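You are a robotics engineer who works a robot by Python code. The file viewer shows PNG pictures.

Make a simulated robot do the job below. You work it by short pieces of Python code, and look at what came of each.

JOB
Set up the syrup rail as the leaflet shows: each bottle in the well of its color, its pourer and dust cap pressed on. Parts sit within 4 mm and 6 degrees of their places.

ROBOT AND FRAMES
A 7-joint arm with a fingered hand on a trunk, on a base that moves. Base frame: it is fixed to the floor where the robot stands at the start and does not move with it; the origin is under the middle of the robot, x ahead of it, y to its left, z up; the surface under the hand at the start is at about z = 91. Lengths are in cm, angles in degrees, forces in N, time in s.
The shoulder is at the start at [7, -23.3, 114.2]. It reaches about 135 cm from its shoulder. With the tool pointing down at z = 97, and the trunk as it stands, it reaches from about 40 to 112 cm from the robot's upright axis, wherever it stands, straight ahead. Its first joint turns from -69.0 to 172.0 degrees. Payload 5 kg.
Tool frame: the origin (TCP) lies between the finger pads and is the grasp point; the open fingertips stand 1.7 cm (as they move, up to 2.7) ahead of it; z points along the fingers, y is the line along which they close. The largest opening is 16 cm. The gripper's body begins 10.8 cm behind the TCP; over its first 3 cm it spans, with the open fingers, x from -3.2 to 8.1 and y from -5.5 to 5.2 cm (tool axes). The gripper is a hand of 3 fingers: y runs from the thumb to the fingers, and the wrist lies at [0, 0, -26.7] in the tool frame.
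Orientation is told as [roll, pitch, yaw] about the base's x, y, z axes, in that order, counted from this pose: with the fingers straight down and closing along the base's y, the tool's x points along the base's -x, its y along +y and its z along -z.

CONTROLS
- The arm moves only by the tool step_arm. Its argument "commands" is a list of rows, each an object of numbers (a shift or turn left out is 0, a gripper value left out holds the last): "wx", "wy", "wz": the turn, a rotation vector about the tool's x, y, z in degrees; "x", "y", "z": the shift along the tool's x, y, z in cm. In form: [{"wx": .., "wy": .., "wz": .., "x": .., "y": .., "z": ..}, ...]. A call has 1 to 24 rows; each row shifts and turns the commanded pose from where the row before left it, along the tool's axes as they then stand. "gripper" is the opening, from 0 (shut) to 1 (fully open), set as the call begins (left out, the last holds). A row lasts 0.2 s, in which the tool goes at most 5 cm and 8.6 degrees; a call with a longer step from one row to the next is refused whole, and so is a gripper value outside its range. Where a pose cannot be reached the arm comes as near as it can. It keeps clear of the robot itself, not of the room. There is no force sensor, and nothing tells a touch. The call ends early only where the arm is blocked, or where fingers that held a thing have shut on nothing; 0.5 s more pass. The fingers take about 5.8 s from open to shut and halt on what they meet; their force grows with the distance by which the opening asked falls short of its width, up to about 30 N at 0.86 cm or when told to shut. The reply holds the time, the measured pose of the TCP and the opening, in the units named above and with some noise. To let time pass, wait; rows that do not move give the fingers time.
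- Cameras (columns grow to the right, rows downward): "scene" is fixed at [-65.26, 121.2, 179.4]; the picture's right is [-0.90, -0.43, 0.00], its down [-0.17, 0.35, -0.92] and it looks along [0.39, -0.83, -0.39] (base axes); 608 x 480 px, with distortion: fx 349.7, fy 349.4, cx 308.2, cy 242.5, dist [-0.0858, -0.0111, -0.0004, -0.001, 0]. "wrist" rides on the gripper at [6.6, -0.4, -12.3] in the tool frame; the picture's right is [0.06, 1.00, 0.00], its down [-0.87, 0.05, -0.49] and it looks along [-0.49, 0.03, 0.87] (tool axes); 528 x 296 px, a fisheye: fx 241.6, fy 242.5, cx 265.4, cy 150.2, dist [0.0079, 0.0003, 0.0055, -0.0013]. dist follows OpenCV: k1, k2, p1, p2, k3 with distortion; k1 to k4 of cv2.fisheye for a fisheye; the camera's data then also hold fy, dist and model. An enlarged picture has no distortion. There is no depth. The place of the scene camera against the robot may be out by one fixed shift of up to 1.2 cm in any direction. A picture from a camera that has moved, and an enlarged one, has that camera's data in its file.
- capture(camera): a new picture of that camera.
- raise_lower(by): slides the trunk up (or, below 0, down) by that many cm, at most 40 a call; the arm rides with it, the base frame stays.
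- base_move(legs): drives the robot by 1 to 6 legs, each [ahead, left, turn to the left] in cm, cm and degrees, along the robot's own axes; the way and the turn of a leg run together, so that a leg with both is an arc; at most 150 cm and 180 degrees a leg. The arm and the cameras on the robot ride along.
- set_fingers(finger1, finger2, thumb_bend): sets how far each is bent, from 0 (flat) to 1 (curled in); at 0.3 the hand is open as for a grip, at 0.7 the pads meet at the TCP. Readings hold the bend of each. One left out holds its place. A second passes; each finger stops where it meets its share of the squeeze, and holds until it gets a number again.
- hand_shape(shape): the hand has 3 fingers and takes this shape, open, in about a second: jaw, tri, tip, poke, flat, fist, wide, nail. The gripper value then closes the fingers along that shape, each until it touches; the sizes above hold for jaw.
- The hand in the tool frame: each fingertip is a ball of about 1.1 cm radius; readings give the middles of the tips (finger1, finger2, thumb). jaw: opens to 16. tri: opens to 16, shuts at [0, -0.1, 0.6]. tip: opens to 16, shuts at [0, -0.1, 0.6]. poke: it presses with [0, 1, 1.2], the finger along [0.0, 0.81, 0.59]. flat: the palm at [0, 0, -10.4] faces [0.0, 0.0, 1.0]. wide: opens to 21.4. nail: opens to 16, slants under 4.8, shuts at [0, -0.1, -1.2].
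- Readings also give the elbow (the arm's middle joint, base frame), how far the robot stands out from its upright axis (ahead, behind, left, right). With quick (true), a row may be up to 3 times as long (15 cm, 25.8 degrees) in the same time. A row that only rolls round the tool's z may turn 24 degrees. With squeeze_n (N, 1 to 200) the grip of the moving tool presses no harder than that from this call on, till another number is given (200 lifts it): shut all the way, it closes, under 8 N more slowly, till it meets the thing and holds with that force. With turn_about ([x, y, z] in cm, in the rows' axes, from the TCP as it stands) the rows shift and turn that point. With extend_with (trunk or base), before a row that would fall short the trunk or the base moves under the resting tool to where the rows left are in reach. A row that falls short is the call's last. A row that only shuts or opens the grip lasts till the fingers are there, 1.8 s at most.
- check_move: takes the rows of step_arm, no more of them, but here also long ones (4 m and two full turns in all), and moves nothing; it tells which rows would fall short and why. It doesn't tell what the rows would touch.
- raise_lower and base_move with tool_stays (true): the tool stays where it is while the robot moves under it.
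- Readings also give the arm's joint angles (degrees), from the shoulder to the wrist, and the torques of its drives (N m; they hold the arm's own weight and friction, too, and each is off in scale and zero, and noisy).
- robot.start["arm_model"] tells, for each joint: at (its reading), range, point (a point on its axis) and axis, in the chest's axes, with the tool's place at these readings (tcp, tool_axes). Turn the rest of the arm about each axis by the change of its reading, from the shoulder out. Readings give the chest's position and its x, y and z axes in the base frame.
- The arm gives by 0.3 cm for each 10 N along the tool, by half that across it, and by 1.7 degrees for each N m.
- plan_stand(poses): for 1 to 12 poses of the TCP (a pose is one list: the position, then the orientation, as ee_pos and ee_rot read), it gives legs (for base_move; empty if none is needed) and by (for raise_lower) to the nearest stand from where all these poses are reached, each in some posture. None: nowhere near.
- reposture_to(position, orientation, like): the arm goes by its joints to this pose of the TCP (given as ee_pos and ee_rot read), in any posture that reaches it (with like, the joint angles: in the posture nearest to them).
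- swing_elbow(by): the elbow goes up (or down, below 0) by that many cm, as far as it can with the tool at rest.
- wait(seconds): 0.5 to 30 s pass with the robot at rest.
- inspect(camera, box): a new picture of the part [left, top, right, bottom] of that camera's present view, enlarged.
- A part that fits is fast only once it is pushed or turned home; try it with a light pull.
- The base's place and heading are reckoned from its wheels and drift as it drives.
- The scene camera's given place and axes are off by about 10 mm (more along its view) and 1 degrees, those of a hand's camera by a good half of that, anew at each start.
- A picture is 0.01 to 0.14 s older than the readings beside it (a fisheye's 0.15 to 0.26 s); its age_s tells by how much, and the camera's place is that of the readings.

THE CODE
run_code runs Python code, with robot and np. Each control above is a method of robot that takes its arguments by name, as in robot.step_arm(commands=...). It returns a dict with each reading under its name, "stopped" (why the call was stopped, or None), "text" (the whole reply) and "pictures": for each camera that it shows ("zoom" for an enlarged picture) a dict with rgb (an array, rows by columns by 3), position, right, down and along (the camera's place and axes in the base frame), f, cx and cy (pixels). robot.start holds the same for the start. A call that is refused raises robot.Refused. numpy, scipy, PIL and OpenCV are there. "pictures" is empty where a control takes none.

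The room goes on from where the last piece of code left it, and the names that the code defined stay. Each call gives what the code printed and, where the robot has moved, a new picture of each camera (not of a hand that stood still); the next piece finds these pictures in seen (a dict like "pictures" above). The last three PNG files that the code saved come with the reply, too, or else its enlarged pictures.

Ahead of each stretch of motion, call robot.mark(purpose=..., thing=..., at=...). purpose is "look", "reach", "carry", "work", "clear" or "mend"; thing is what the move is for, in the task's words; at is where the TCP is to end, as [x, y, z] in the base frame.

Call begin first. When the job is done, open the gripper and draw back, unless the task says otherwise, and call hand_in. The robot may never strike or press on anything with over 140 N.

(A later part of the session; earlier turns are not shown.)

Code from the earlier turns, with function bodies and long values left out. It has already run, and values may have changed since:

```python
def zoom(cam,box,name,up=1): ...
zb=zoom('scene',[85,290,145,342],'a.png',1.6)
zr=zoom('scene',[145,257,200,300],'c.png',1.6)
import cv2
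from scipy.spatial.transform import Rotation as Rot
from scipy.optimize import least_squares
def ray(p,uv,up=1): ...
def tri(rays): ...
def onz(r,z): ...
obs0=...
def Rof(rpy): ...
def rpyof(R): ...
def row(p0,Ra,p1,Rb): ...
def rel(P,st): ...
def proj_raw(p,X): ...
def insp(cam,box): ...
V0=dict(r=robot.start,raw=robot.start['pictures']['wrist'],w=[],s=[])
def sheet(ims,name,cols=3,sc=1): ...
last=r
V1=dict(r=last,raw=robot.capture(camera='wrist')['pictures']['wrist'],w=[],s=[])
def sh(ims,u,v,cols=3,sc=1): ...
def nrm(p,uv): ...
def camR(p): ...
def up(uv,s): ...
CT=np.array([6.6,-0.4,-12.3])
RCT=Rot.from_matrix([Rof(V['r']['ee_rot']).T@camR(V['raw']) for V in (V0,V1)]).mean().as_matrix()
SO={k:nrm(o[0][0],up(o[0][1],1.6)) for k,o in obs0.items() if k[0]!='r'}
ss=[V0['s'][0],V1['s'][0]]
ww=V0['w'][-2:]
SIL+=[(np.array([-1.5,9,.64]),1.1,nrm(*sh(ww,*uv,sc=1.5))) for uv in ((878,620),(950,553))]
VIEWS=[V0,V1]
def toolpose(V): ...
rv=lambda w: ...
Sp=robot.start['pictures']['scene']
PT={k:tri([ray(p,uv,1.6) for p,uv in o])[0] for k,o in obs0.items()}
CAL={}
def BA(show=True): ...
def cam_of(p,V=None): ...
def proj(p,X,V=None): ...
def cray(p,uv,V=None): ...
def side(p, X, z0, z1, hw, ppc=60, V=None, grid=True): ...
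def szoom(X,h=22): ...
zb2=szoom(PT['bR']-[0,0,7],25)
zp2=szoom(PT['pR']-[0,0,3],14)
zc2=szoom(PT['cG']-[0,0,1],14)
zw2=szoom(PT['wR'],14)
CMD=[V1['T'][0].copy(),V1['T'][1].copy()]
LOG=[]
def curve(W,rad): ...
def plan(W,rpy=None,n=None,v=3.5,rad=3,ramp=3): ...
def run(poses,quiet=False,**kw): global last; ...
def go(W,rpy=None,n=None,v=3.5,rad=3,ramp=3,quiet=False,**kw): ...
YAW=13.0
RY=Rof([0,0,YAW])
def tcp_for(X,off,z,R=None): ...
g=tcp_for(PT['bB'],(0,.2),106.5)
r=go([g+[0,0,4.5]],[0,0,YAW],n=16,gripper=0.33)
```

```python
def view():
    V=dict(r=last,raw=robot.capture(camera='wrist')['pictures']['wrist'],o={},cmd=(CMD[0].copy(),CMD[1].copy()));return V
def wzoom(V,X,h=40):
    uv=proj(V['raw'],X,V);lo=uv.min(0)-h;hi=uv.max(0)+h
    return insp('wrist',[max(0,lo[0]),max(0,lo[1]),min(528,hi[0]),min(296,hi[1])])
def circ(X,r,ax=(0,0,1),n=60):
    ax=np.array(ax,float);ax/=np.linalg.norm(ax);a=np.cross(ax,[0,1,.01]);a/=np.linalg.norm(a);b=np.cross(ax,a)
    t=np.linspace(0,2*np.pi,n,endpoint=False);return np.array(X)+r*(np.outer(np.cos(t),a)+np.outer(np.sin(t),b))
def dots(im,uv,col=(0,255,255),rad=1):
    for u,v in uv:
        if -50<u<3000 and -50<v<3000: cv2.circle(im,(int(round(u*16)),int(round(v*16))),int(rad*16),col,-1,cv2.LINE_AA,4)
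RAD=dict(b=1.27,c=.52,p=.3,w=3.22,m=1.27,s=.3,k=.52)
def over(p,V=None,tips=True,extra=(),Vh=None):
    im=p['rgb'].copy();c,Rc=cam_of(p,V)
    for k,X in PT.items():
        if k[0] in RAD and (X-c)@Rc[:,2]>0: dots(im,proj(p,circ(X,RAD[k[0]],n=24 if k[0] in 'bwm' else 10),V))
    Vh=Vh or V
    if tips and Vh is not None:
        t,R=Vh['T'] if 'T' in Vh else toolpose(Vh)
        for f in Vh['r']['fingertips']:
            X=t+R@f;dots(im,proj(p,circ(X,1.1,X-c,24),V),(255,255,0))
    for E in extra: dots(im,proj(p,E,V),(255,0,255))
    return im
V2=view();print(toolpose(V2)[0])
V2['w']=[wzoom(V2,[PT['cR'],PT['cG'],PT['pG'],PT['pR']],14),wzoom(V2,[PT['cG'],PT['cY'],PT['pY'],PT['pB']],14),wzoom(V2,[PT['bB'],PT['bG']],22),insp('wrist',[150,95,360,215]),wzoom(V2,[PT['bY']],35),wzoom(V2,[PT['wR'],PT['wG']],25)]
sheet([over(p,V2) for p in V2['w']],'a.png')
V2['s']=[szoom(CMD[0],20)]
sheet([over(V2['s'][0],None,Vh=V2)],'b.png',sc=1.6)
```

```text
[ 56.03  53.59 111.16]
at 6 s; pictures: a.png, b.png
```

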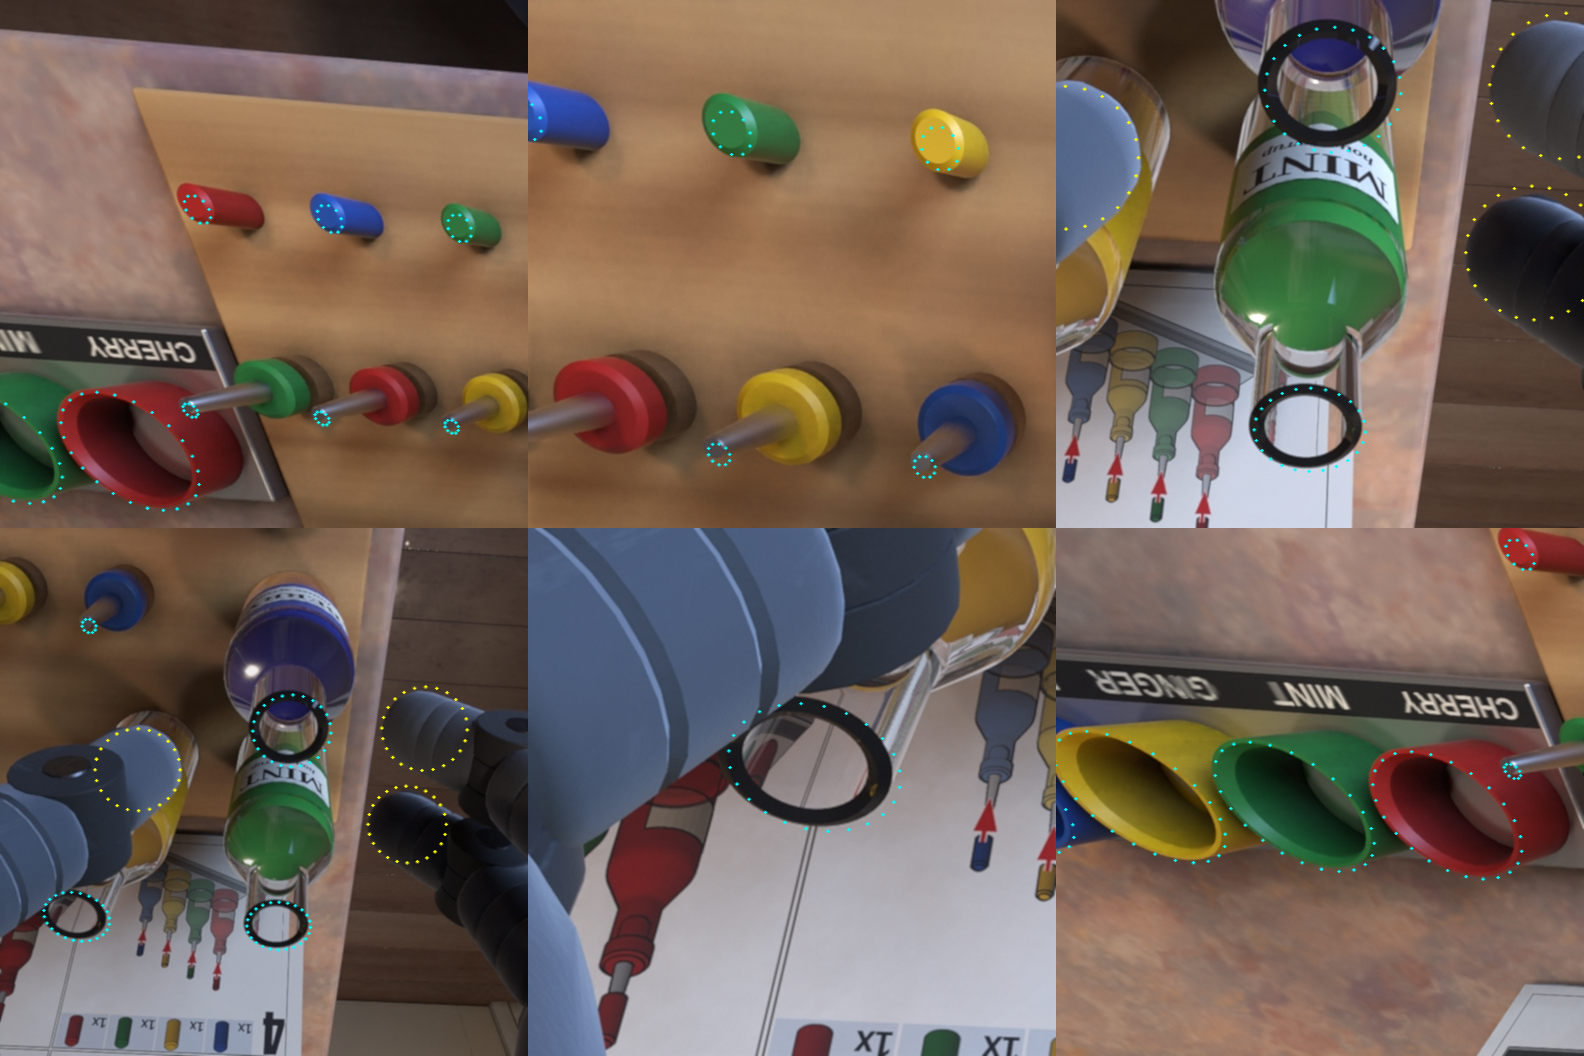

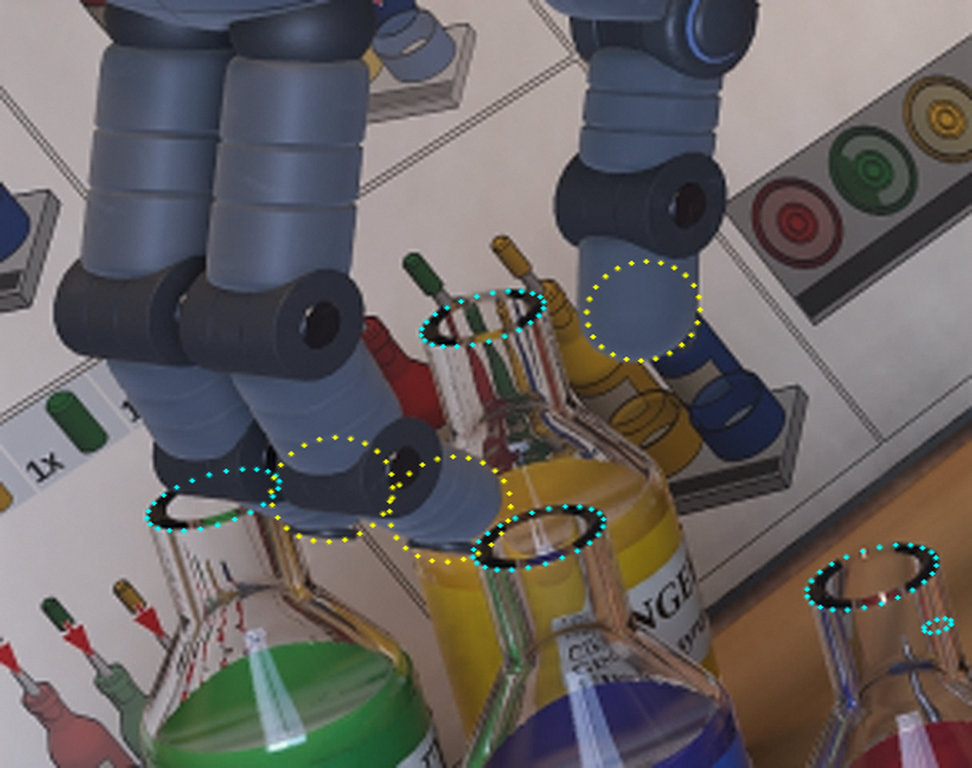

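```python
V2['o']={k:nrm(*sh(V2['w'],*uv)) for k,uv in dict(cR=(194,204),cB=(326,213),cG=(729,127),cY=(935,141.5),pG=(189,405),pR=(321,413),pY=(717,448.5),pB=(922,461),bB=(1327,82),bG=(1305.5,425),bY=(807,761)).items()}
VIEWS.append(V2)
SIL=[(t,(1.05 if t[1]>0 else r_),d) for t,r_,d in SIL]
SIL+=[(np.array([0,-3.9,.5]),1.15,nrm(*sh(V2['w'],*uv))) for uv in ((1066,80),(1125,110),(1141,160),(1110,222))]
SIL+=[(np.array([1.5,3.61,.73]),1.0,nrm(*sh(V2['w'],*uv))) for uv in ((1550,20),(1492,85),(1530,148))]
SIL+=[(np.array([-1.5,3.61,.73]),1.0,nrm(*sh(V2['w'],*uv))) for uv in ((1525,197),(1467,255),(1505,318))]
BA()
g=tcp_for(PT['bB'],(0,.25),106.35)
robot.mark(purpose='reach',thing='blue bottle',at=g.tolist())
r=go([g],n=4,ramp=2,gripper=0.26)
r=run([(CMD[0],CMD[1])],gripper=0,squeeze_n=25)
V3=view()
V3['w']=[insp('wrist',[205,95,315,205])];V3['s']=[szoom(CMD[0]-[0,0,5],25)]
sheet([over(V3['w'][0],V3),over(V3['s'][0],None,Vh=V3)],'a.png',sc=1.5)
```

```text
cal [ 0.55  0.25 -0.39  0.01  0.74 -0.25  0.66  1.08 -0.57  0.42 -0.86 -0.15 -0.11  0.26 -0.14]
sd  [0.06 0.06 0.07 0.11 0.17 0.21 0.7  0.5  0.44 0.13 0.16 0.23 0.15 0.16 0.1 ]
bB [ 56.    53.77 107.29] [0.07 0.06] 0.09
bG [ 64.25  55.68 107.29] [0.09 0.07] 0.09
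bR [ 47.78  51.9  107.29] [0.08 0.07] 0.09
bY [ 66.04  47.93 107.29] [0.1  0.08] 0.09
cB [51.9  31.76 95.16] [0.12 0.11] 0.14
cG [50.61 37.4  95.16] [0.11 0.09] 0.14
cR [53.22 26.14 95.16] [0.13 0.12] 0.14
cY [49.3  43.02 95.16] [0.1  0.08] 0.14
pB [57.07 44.84 99.27] [0.09 0.07] 0.12
pG [60.96 27.94 99.27] [0.13 0.11] 0.12
pR [59.64 33.59 99.27] [0.12 0.1 ] 0.12
pY [58.37 39.23 99.27] [0.1  0.08] 0.12
wB [71.22 -0.72 95.43] [0.27 0.24] 0.18
wG [67.99 13.49 95.43] [0.22 0.19] 0.18
wR [66.32 20.64 95.43] [0.2  0.17] 0.18
wY [69.6   6.41 95.43] [0.24 0.21] 0.18
[] cost 22.3
t 7.3 n 4 cmd [ 56.06  53.53 106.35] err [ 0.02 -0.09  0.14] rot [0.1, 0.1, 12.8] w 4.2  
   tips [[1.5, 3.05, 0.62], [-1.49, 3.09, 0.6], [0.07, -3.26, 0.49]] 
   q [133.5, -2.4, -108.8, 95.4, -64.5, 41.2, 99.9] 
   tq [43.97, 14.18, 13.22, -13.37, 0.13, 0.57, 0.0] trunk [-53.2, 40.8]
t 9.4 n 1 cmd [ 56.06  53.53 106.35] err [ 0.   -0.09  0.09] rot [0.2, 0.1, 12.8] w 1.62  
   tips [[1.54, 1.16, 0.51], [-1.5, 1.99, 0.63], [0.04, -1.88, 0.42]] 
   q [133.5, -2.3, -108.8, 95.4, -64.5, 41.2, 100.0] 
   tq [46.47, 15.33, 13.66, -14.46, -0.01, 0.61, 0.07] trunk [-53.2, 40.8]
at 9 s; pictures: scene, wrist, a.png
```

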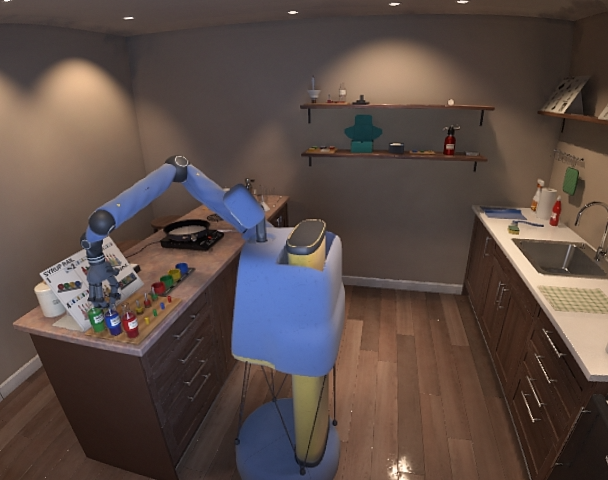

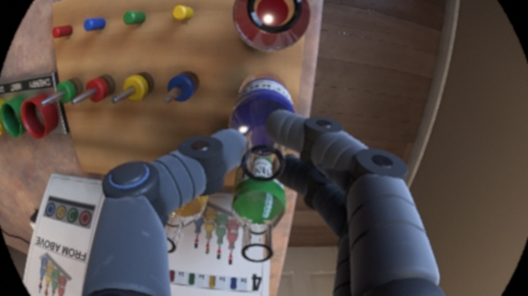

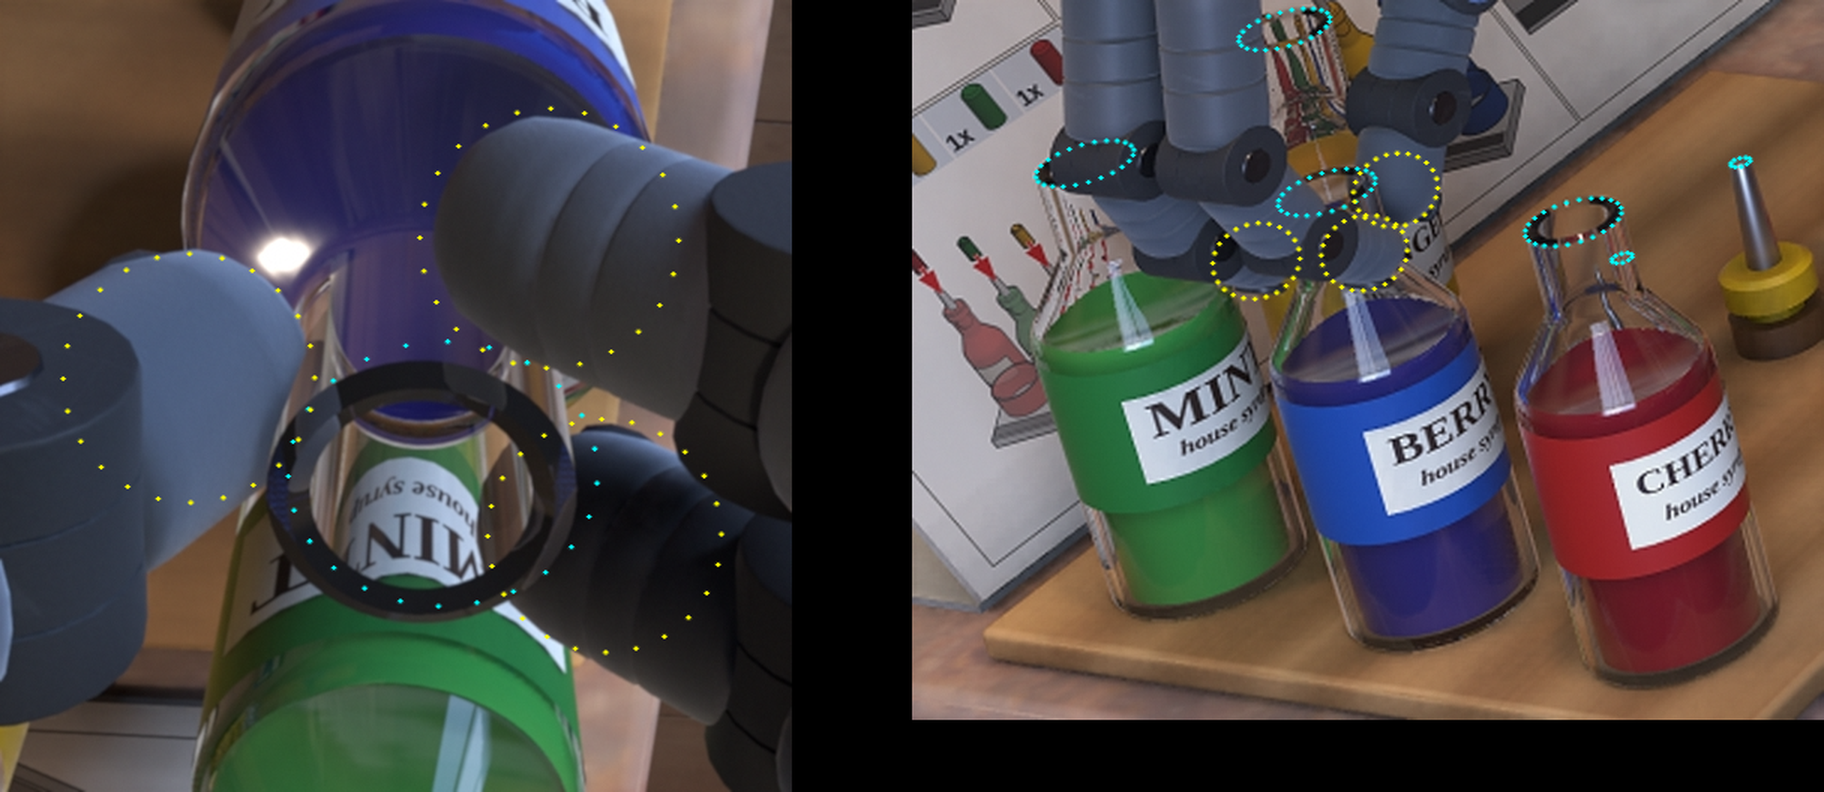

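```python
robot.mark(purpose='carry',thing='blue bottle',at=tcp_for(PT['wB'],(-.2,.1),106.4).tolist())
r=go([CMD[0]+[0,0,2.5]],n=3,ramp=2)
V4=view()
def held(V,off):
    t,R=V['T'] if 'T' in V else toolpose(V);return t+R@np.array(off,float)
def bottle(M,ax=(0,0,1)):
    ax=np.array(ax,float)/np.linalg.norm(ax)
    return [circ(M-ax*d,r_,ax,n) for d,r_,n in ((0,1.27,24),(5.9,2.7,48),(11,2.7,48),(15,2.7,48))]
M=held(V4,[-.2,.12,-.87])
V4['w']=[insp('wrist',[205,65,315,195])];V4['s']=[szoom(CMD[0]-[0,0,6],25)]
sheet([over(V4['w'][0],V4,False,bottle(M)),over(V4['s'][0],None,False,bottle(M))],'a.png',sc=1.5)
```

```text
t 10.5 n 3 cmd [ 56.06  53.53 108.85] err [-0.06  0.15  0.17] rot [0.2, 0.1, 12.9] w 1.47  
   tips [[1.56, 1.09, 0.48], [-1.5, 1.99, 0.63], [0.04, -1.83, 0.41]] 
   q [135.0, -2.4, -108.2, 93.9, -65.8, 43.3, 98.5] 
   tq [48.01, 16.77, 14.14, -15.12, -0.07, 0.8, 0.05] trunk [-53.2, 40.8]
at 11 s; pictures: scene, wrist, a.png
```

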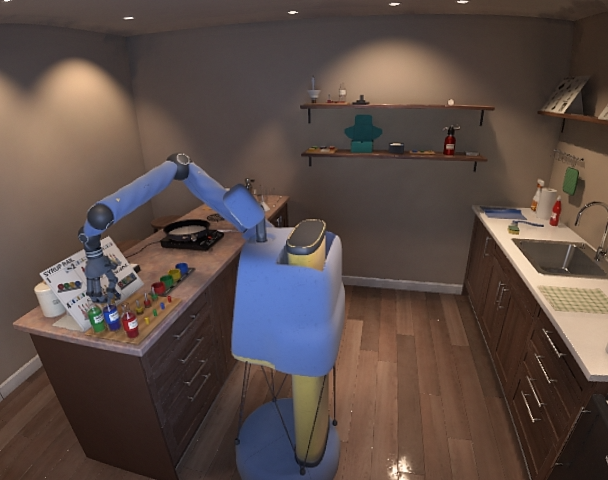

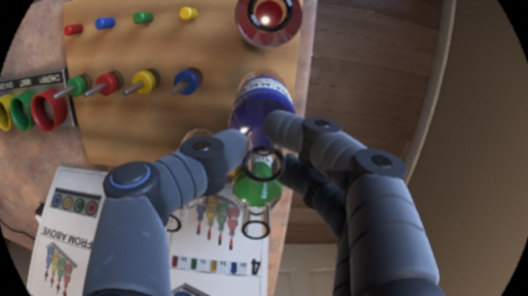

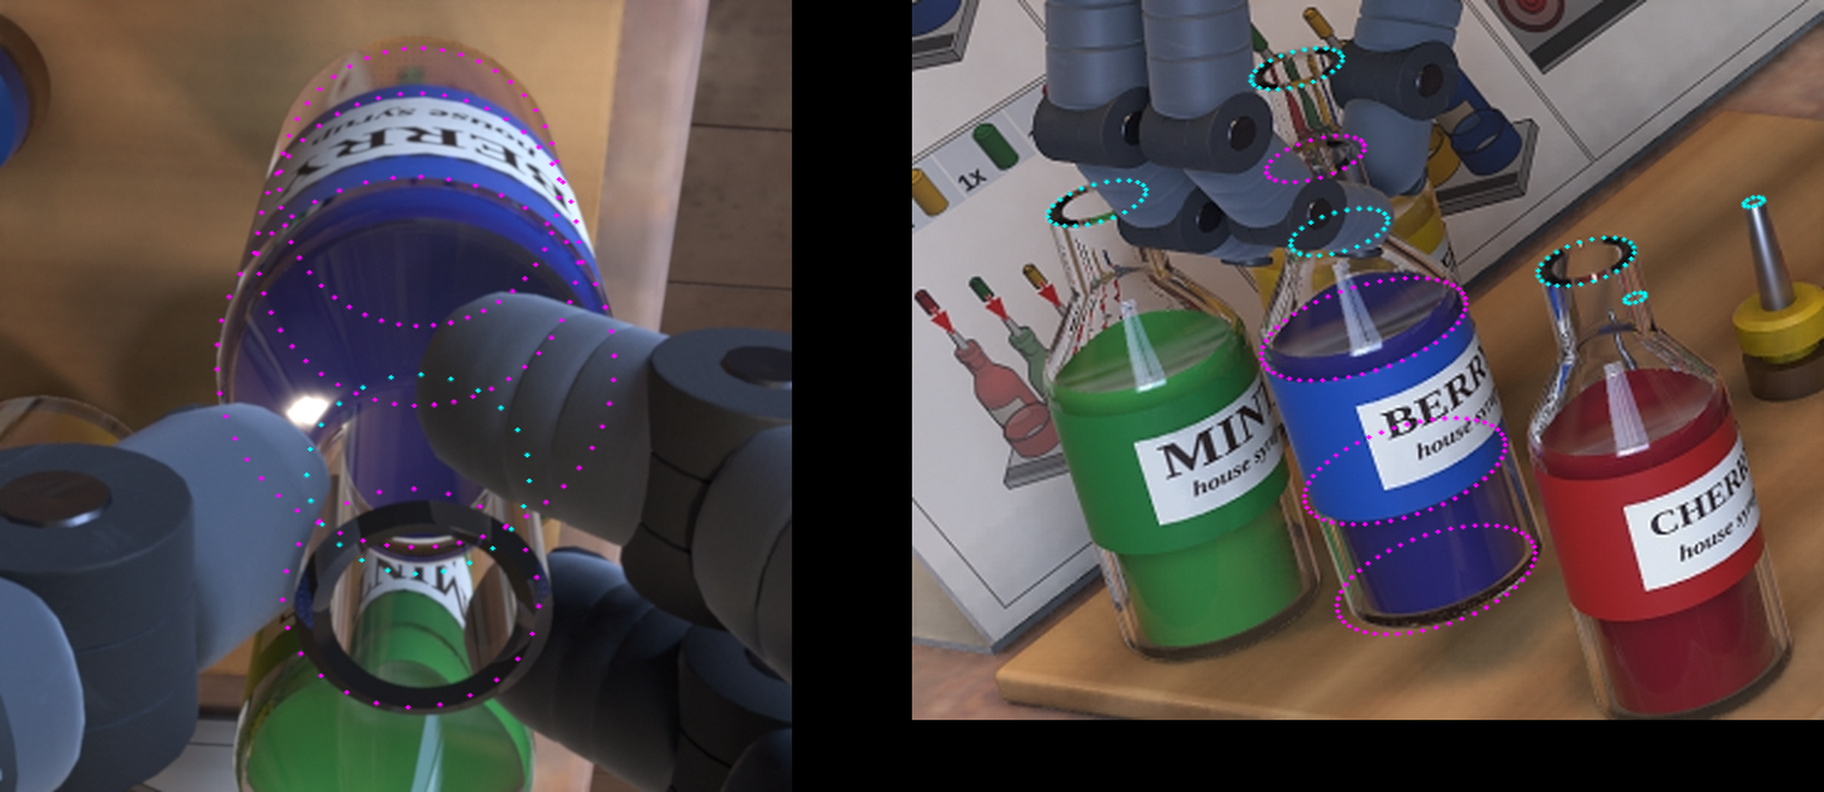

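```python
g=tcp_for(PT['wB'],(0,0),111.3)
r=go([[*CMD[0][:2],116],[*g[:2],116],g],v=4,rad=[(4,4),(12,4)])
V5=view()
M=held(V5,[-.27,.12,-.85])
V5['w']=[insp('wrist',[205,60,315,195]),wzoom(V5,[PT['wY'],PT['wR']],30),wzoom(V5,[PT['pG'],PT['pB']],12)];V5['s']=[szoom(CMD[0]-[0,0,9],22),szoom(PT['wB'],10)]
sheet([over(p,V5,False,bottle(M)) for p in V5['w']],'a.png',sc=1.2)
sheet([over(p,None,False,bottle(M)) for p in V5['s']],'b.png',sc=1.5)
```

```text
t 14.8 n 19 cmd [ 71.22  -0.72 111.3 ] err [-0.19 -0.04  0.34] rot [0.0, 0.0, 12.9] w 1.48  
   tips [[1.48, 1.28, 0.59], [-1.5, 1.99, 0.63], [0.04, -1.83, 0.41]] 
   q [150.9, 41.6, -134.4, 112.2, -76.9, 38.9, 57.6] 
   tq [38.21, -18.36, 15.46, -15.11, 0.05, 0.75, -0.11] trunk [-53.2, 40.8]
at 15 s; pictures: scene, wrist, a.png, b.png
```

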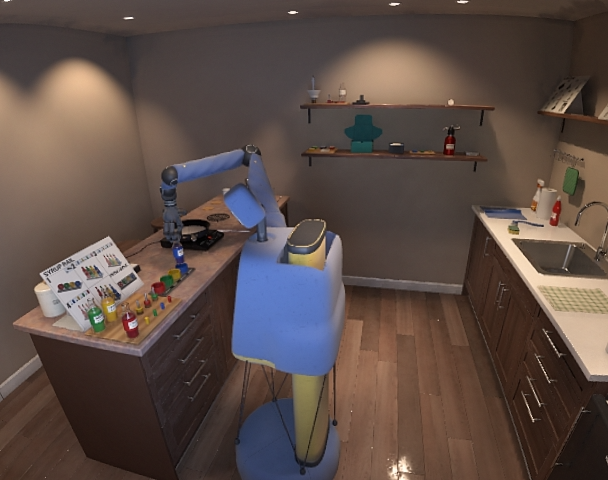

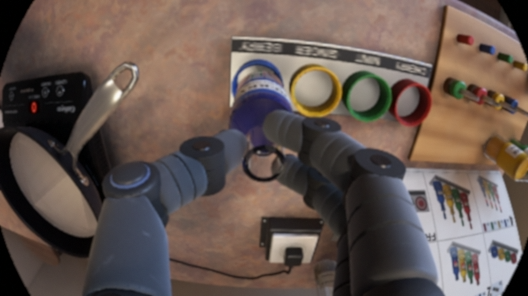

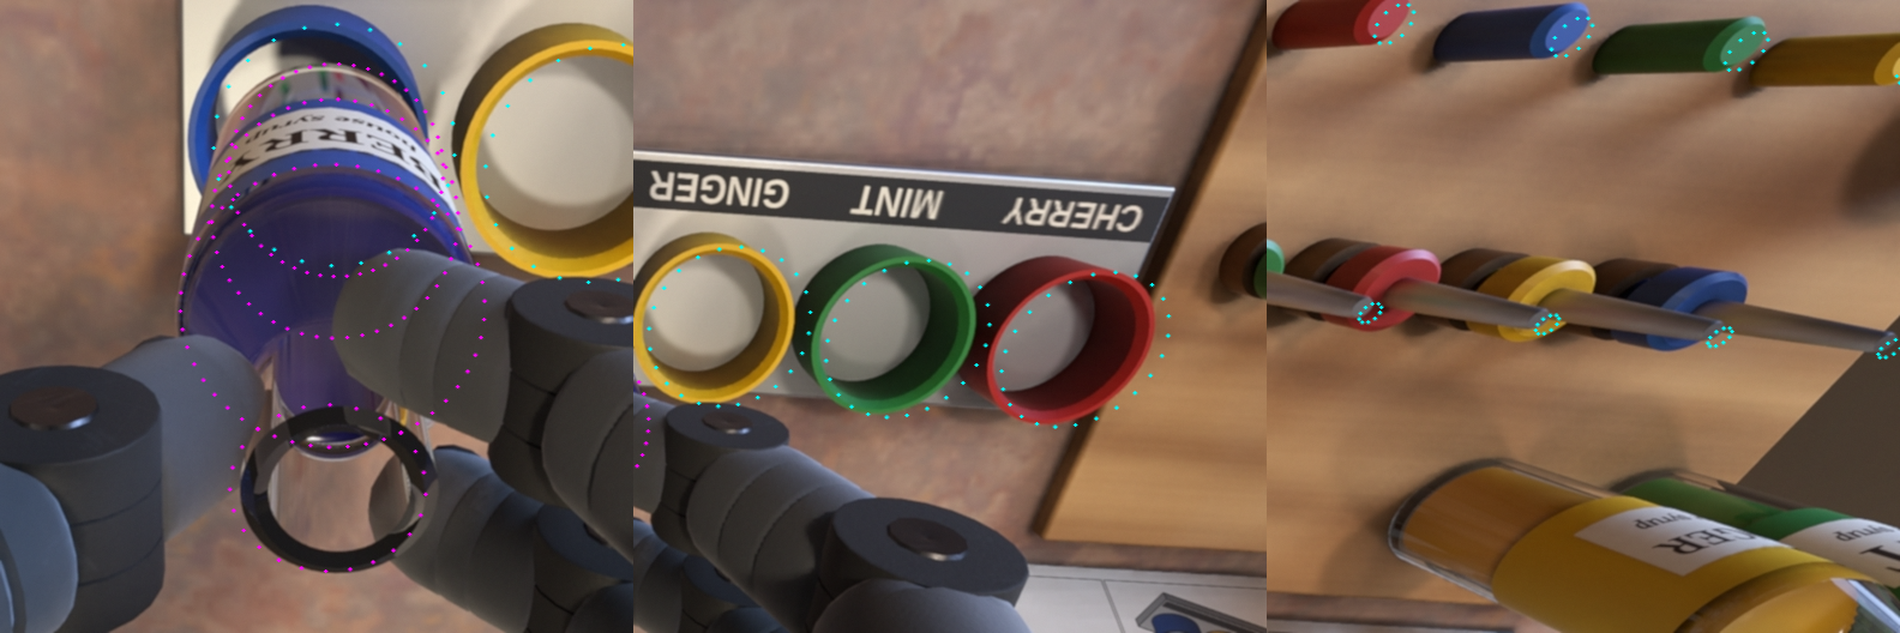

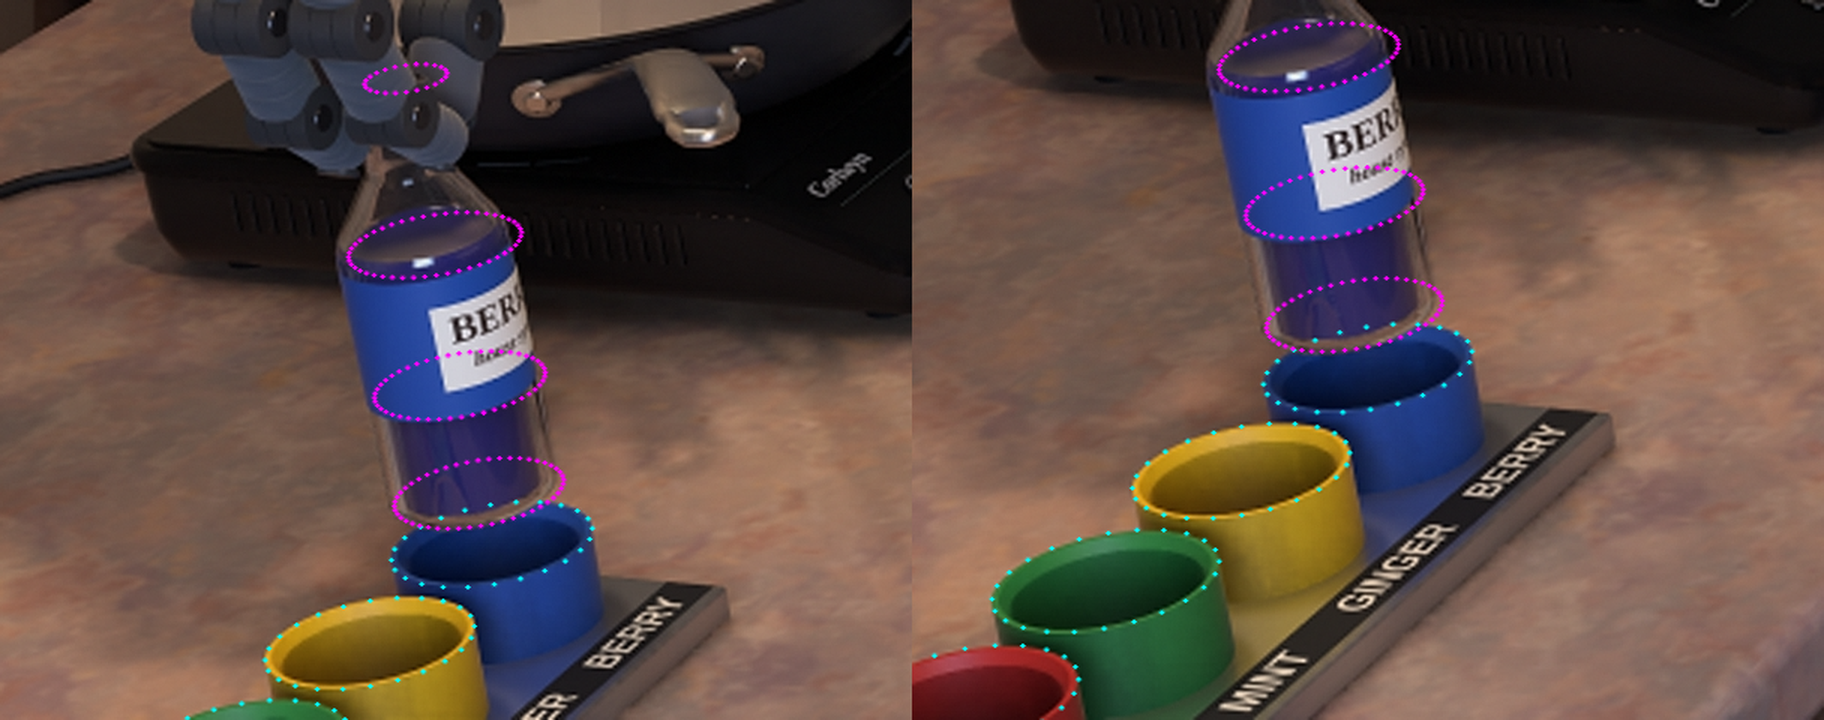

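```python
from scipy.ndimage import map_coordinates,gaussian_filter
from scipy.optimize import minimize
def edge_score(p,V,img,X,circs,ax=(0,0,1),n=90,mask=None):
    c,_=cam_of(p,V);tot=0;ax=np.array(ax,float)/np.linalg.norm(ax)
    for dz,r_,part in circs:
        C=np.array(X)+ax*dz;P=circ(C,r_,ax,n);uv=proj(p,P,V)
        t=np.roll(uv,-1,0)-np.roll(uv,1,0);nn=np.c_[t[:,1],-t[:,0]]/np.linalg.norm(t,axis=1)[:,None]
        f=np.sum((P-C)*(c-P),1)
        m=np.ones(n,bool) if part=='all' else (f>0 if part=='near' else f<0)
        a=uv[m]+nn[m]*.8;b=uv[m]-nn[m]*.8
        g=np.sqrt(sum((map_coordinates(ch,a.T[::-1],order=1,mode='nearest')-map_coordinates(ch,b.T[::-1],order=1,mode='nearest'))**2 for ch in img))
        tot+=np.sum(np.sqrt(g+1))
    return tot
def prep(p,s=1.0): return [gaussian_filter(p['rgb'][...,i].astype(float),s) for i in range(3)]
def fitc(p,V,X,circs,rng=.6,step=.06,ax=(0,0,1)):
    img=prep(p,1.6);X=np.array(X,float);G=np.arange(-rng,rng+1e-6,step)
    best=max(((edge_score(p,V,img,X+[a,b,0],circs,ax,40),a,b) for a in G for b in G))
    img=prep(p,1.);x0=np.array(best[1:])
    s=minimize(lambda d:-edge_score(p,V,img,X+[d[0],d[1],0],circs,ax),x0,method='Nelder-Mead',options=dict(xatol=.002,fatol=.01,initial_simplex=[x0,x0+[step/2,0],x0+[0,step/2]]))
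    return X+[s.x[0],s.x[1],0]
def top(p,V,X,hw,ppc=60,grid=True):
    s=np.arange(-hw,hw,1/ppc);A,B=np.meshgrid(s,s);ex=-RY[:,0];ey=RY[:,1]
    W=np.array(X)+np.outer(A.ravel(),ey)+np.outer(B.ravel(),ex)
    uv=proj(p,W,V).astype(np.float32).reshape(*A.shape,2);im=cv2.remap(p['rgb'],uv[...,0],uv[...,1],cv2.INTER_CUBIC);o=im.copy()
    for sv in np.arange(np.ceil(-hw),hw):
        x=int(round((sv+hw)*ppc));col=(255,0,255) if sv==0 else (0,255,255);cv2.line(o,(x,0),(x,9999),col,1);cv2.line(o,(0,x),(9999,x),col,1)
    return cv2.addWeighted(im,.55,o,.45,0) if grid else im
WC=[(0,3.22,'far'),(-3.05,3.22,'near'),(0,3.22,'all')]
ims=[]
for V,lst in ((V5,((0,'wB'),(1,'wY'),(1,'wG'),(1,'wR'))),(V0,((4,'wB'),(4,'wY'),(5,'wG'),(5,'wR'))),(V1,((4,'wB'),(4,'wY'),(5,'wG'),(5,'wR')))):
    for i,k in lst:
        p=V['w'][i];X=fitc(p,V,PT[k]+([0,-.4,0] if V is V5 else 0),WC,.5,.07);print(k,X-PT[k])
        V['o'][k]=nrm(p,proj(p,X,V)[0]);V['fit']=True
        if V is V5 or k in('wB','wR'): ims.append(top(p,V,X,4.2,55))
sheet(ims,'a.png',4)
sheet([V5['w'][2]],'b.png',sc=2)
```

```text
wB [ 0.13 -0.69  0.  ]
wY [ 0.08 -0.67  0.  ]
wG [ 0.04 -0.6   0.  ]
wR [ 0.07 -0.62  0.  ]
wB [ 0.12 -0.25  0.  ]
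wY [ 0.1  -0.23  0.  ]
wG [ 0.06 -0.15  0.  ]
wR [ 0.1  -0.13  0.  ]
wB [ 0.18 -0.22  0.  ]
wY [ 0.16 -0.21  0.  ]
wG [ 0.11 -0.09  0.  ]
wR [ 0.13 -0.08  0.  ]
at 15 s; pictures: a.png, b.png
```

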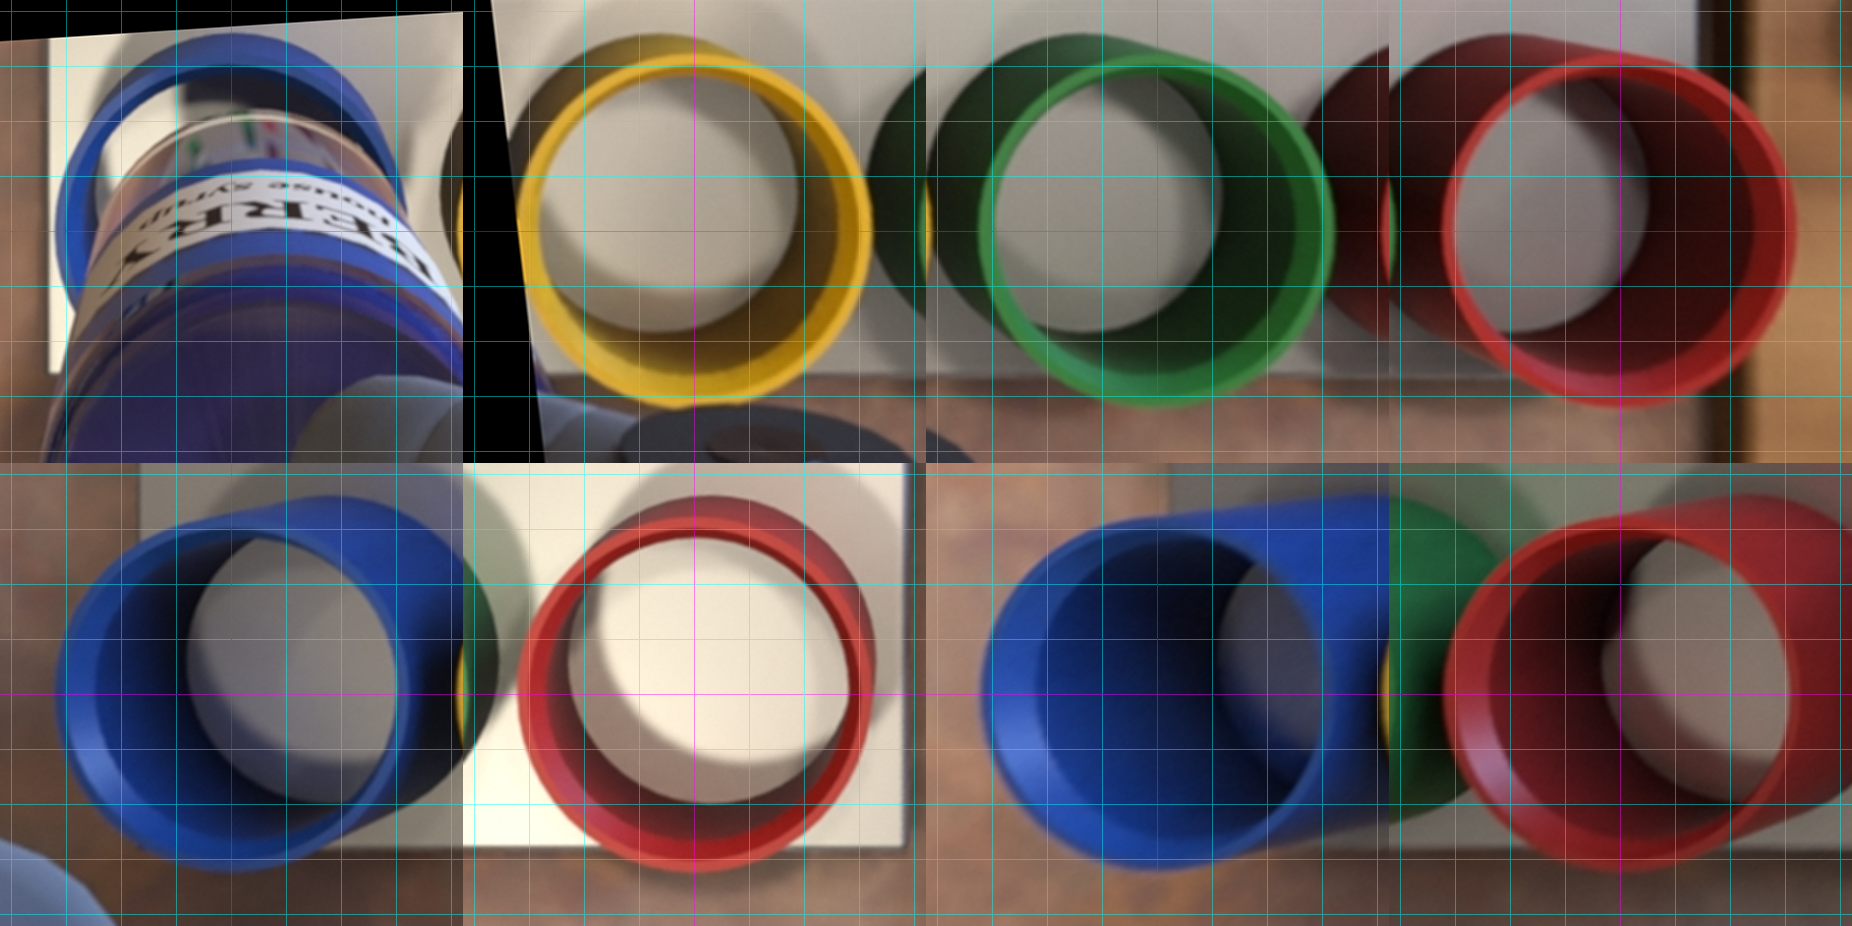

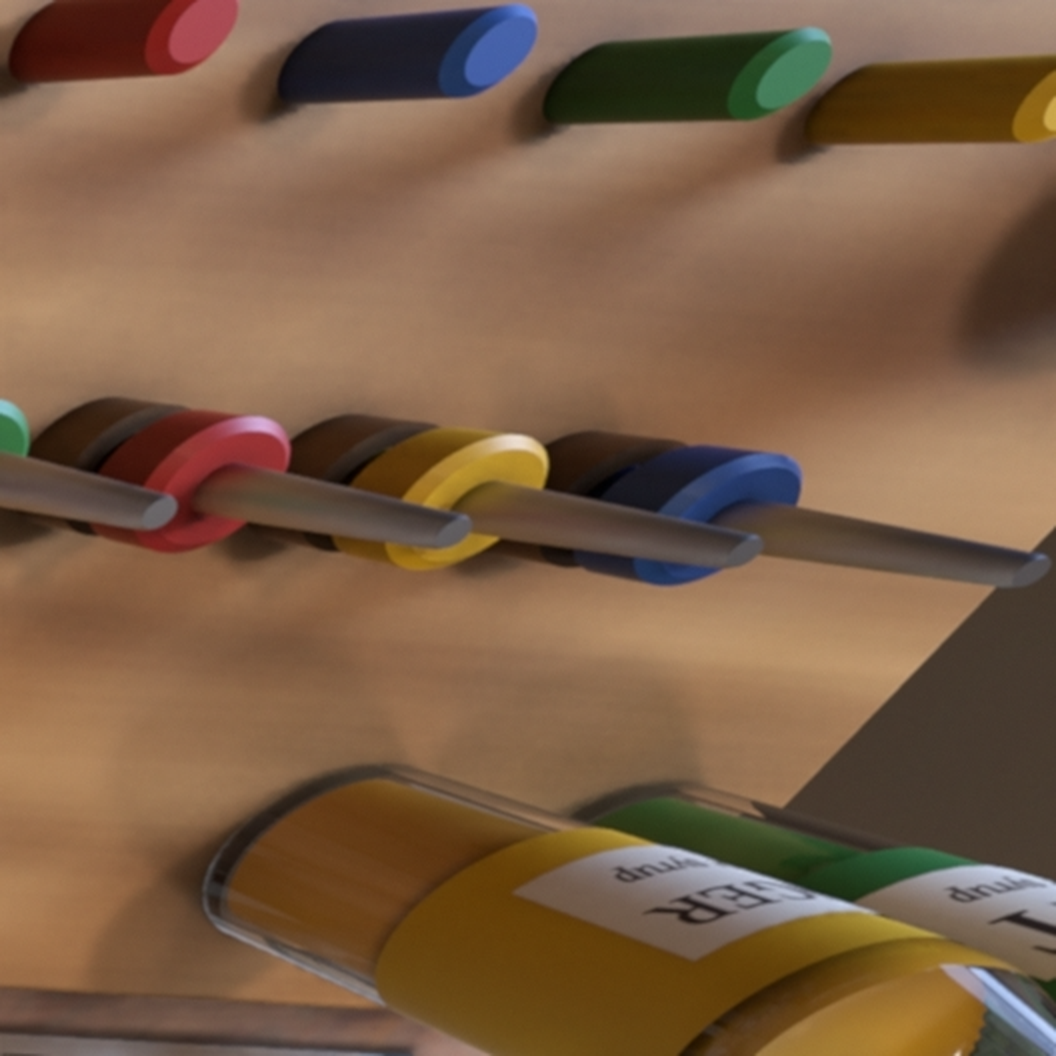

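```python
for k,uv in dict(cR=(200,30),cB=(498,52),cG=(793,75),pG=(158,512),pR=(452,531),pY=(742,550),pB=(1029,569)).items(): V5['o'][k]=nrm(V5['w'][2],up(uv,2))
for k in ('wB','wY','wG','wR'):
    X=fitc(zr,None,PT[k],[(0,3.22,'all')],.4,.05);print(k,X-PT[k]);SO[k]=nrm(zr,proj(zr,X)[0])
VIEWS.append(V5);BA()
def fit_bottle(V,pw,ps,M0):
    iw=prep(pw,1.5);isn=prep(ps,1.5)
    M=fitc(pw,V,M0,[(0,1.27,'all'),(0,.95,'all')],.4,.05)
    c,_=cam_of(pw,V);dr=(M-c)/(M-c)[2]
    def un(x):
        m=M+dr*x[2];B=m+[x[0],x[1],-15];return m,B
    def f(x,n=60):
        m,B=un(x);ax=m-B
        return -(edge_score(pw,V,iw,m,[(-11,2.7,'near'),(-15,2.68,'near'),(-5.9,2.7,'near')],ax,n)+edge_score(ps,None,isn,m,[(-11,2.7,'near'),(-5.9,2.7,'near')],ax,n))
    G=np.arange(-.9,.91,.15);x0=np.array(min((f([a,b,c_],30),a,b,c_) for a in G for b in G for c_ in (-.3,-.15,0,.15,.3))[1:])
    s=minimize(f,x0,method='Nelder-Mead',options=dict(initial_simplex=np.r_[[x0],x0+np.eye(3)*.07],xatol=.003))
    m,B=un(s.x);t,R=V['T'] if 'T' in V else toolpose(V)
    print('mouth',m,'tool',R.T@(m-t),'foot',B,'lean',s.x[:2])
    sheet([over(pw,V,False,bottle(m,m-B)),over(ps,None,False,bottle(m,m-B))],'a.png',sc=1.5)
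    return m,B
m,B=fit_bottle(V5,V5['w'][0],V5['s'][0],held(V5,[-.27,.2,-.85]))
print('to go',PT['wB']-B,'pose',V5['T'][0],toolpose(V5)[0])
```

```text
wB [ 0.17 -0.12  0.  ]
wY [ 0.09 -0.05  0.  ]
wG [ 0.12 -0.07  0.  ]
wR [ 0.13 -0.02  0.  ]
cal [ 0.58  0.25 -0.44  0.02  0.73 -0.12  0.55  1.84 -0.23  0.42 -0.8  -0.39 -0.12  0.07 -0.11]
sd  [0.06 0.04 0.06 0.07 0.16 0.08 0.42 0.27 0.35 0.09 0.15 0.11 0.09 0.12 0.08]
bB [ 56.    53.75 107.23] [0.07 0.06] 0.07
bG [ 64.3   55.64 107.23] [0.08 0.06] 0.07
bR [ 47.74  51.89 107.23] [0.07 0.07] 0.07
bY [ 66.08  47.86 107.23] [0.08 0.06] 0.07
cB [51.84 31.64 95.04] [0.08 0.07] 0.08
cG [50.55 37.31 95.04] [0.08 0.06] 0.08
cR [53.15 25.99 95.04] [0.08 0.07] 0.08
cY [49.25 42.95 95.04] [0.08 0.06] 0.08
pB [57.06 44.76 99.15] [0.08 0.06] 0.08
pG [60.94 27.77 99.15] [0.07 0.07] 0.08
pR [59.62 33.45 99.15] [0.07 0.06] 0.08
pY [58.36 39.12 99.15] [0.07 0.06] 0.08
wB [71.4  -1.37 95.2 ] [0.09 0.08] 0.09
wG [68.1  13.07 95.2 ] [0.08 0.07] 0.09
wR [66.46 20.29 95.2 ] [0.08 0.07] 0.09
wY [69.75  5.85 95.2 ] [0.09 0.07] 0.09
[] cost 28.8
mouth [ 71.38  -0.43 112.25] tool [-0.38  0.26 -0.72] foot [71.37 -0.97 97.25] lean [-0.02 -0.54]
to go [ 0.04 -0.41 -2.05] pose [ 71.08  -0.77 111.53] [ 71.07  -0.81 111.53]
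at 15 s; pictures: a.png
```

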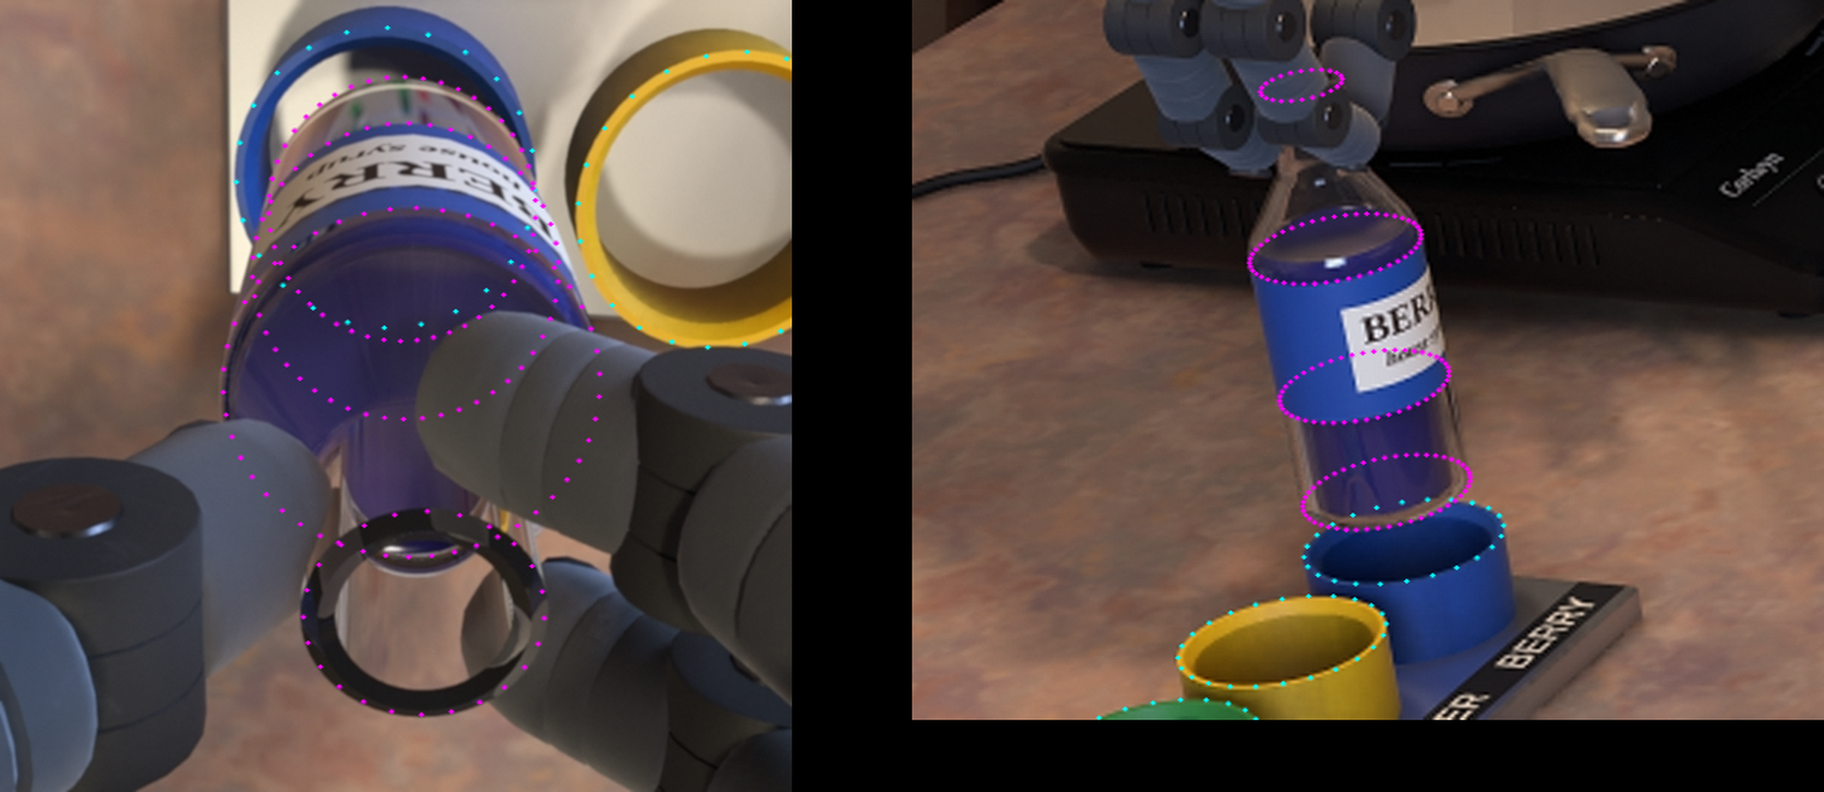

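```python
def aligned(V,m,B,target,k=1.0):
    t,R=V['T'] if 'T' in V else toolpose(V)
    a=(m-B)/np.linalg.norm(m-B);w=np.cross(a,[0,0,1]);Q=Rot.from_rotvec(w*k).as_matrix()
    return CMD[0]+(np.array(target)+Q@(t-B)-t),Q@CMD[1]
def interp(p0,Ra,p1,Rb,fs):
    w=Rot.from_matrix(Rb@Ra.T).as_rotvec(degrees=True)
    return [(p0+(p1-p0)*f,rv(w*f)@Ra) for f in fs]
def seat_bottle(V,m,B,W):
    q,Q=aligned(V,m,B,W+[0,0,.6])
    poses=interp(CMD[0],CMD[1],q,Q,(.3,.7,1))+[(q-[0,0,d],Q) for d in (.5,1.1,1.8,2.5,3.1,3.45,3.6)]
    return run(poses)
seat_bottle(V5,m,B,PT['wB'])
V6=view();V6['w']=[insp('wrist',[205,60,315,195])];V6['s']=[szoom(CMD[0]-[0,0,7],22)]
m,B=fit_bottle(V6,V6['w'][0],V6['s'][0],held(V6,[-.38,.26,-.75]))
```

```text
t 17.2 n 10 cmd [ 71.24  -1.64 106.25] err [-0.18 -0.01  0.26] rot [1.9, -0.5, 12.9] w 1.49  
   tips [[1.48, 1.28, 0.59], [-1.5, 1.9, 0.51], [0.04, -1.83, 0.41]] 
   q [148.3, 45.3, -135.1, 115.3, -73.3, 34.5, 59.8] 
   tq [39.02, -18.41, 16.85, -14.1, 0.0, 0.74, -0.05] trunk [-53.2, 40.8]
mouth [ 71.45  -1.39 107.15] tool [-0.43  0.26 -0.64] foot [71.67 -1.48 92.15] lean [ 0.22 -0.09]
at 17 s; pictures: scene, wrist, a.png
```

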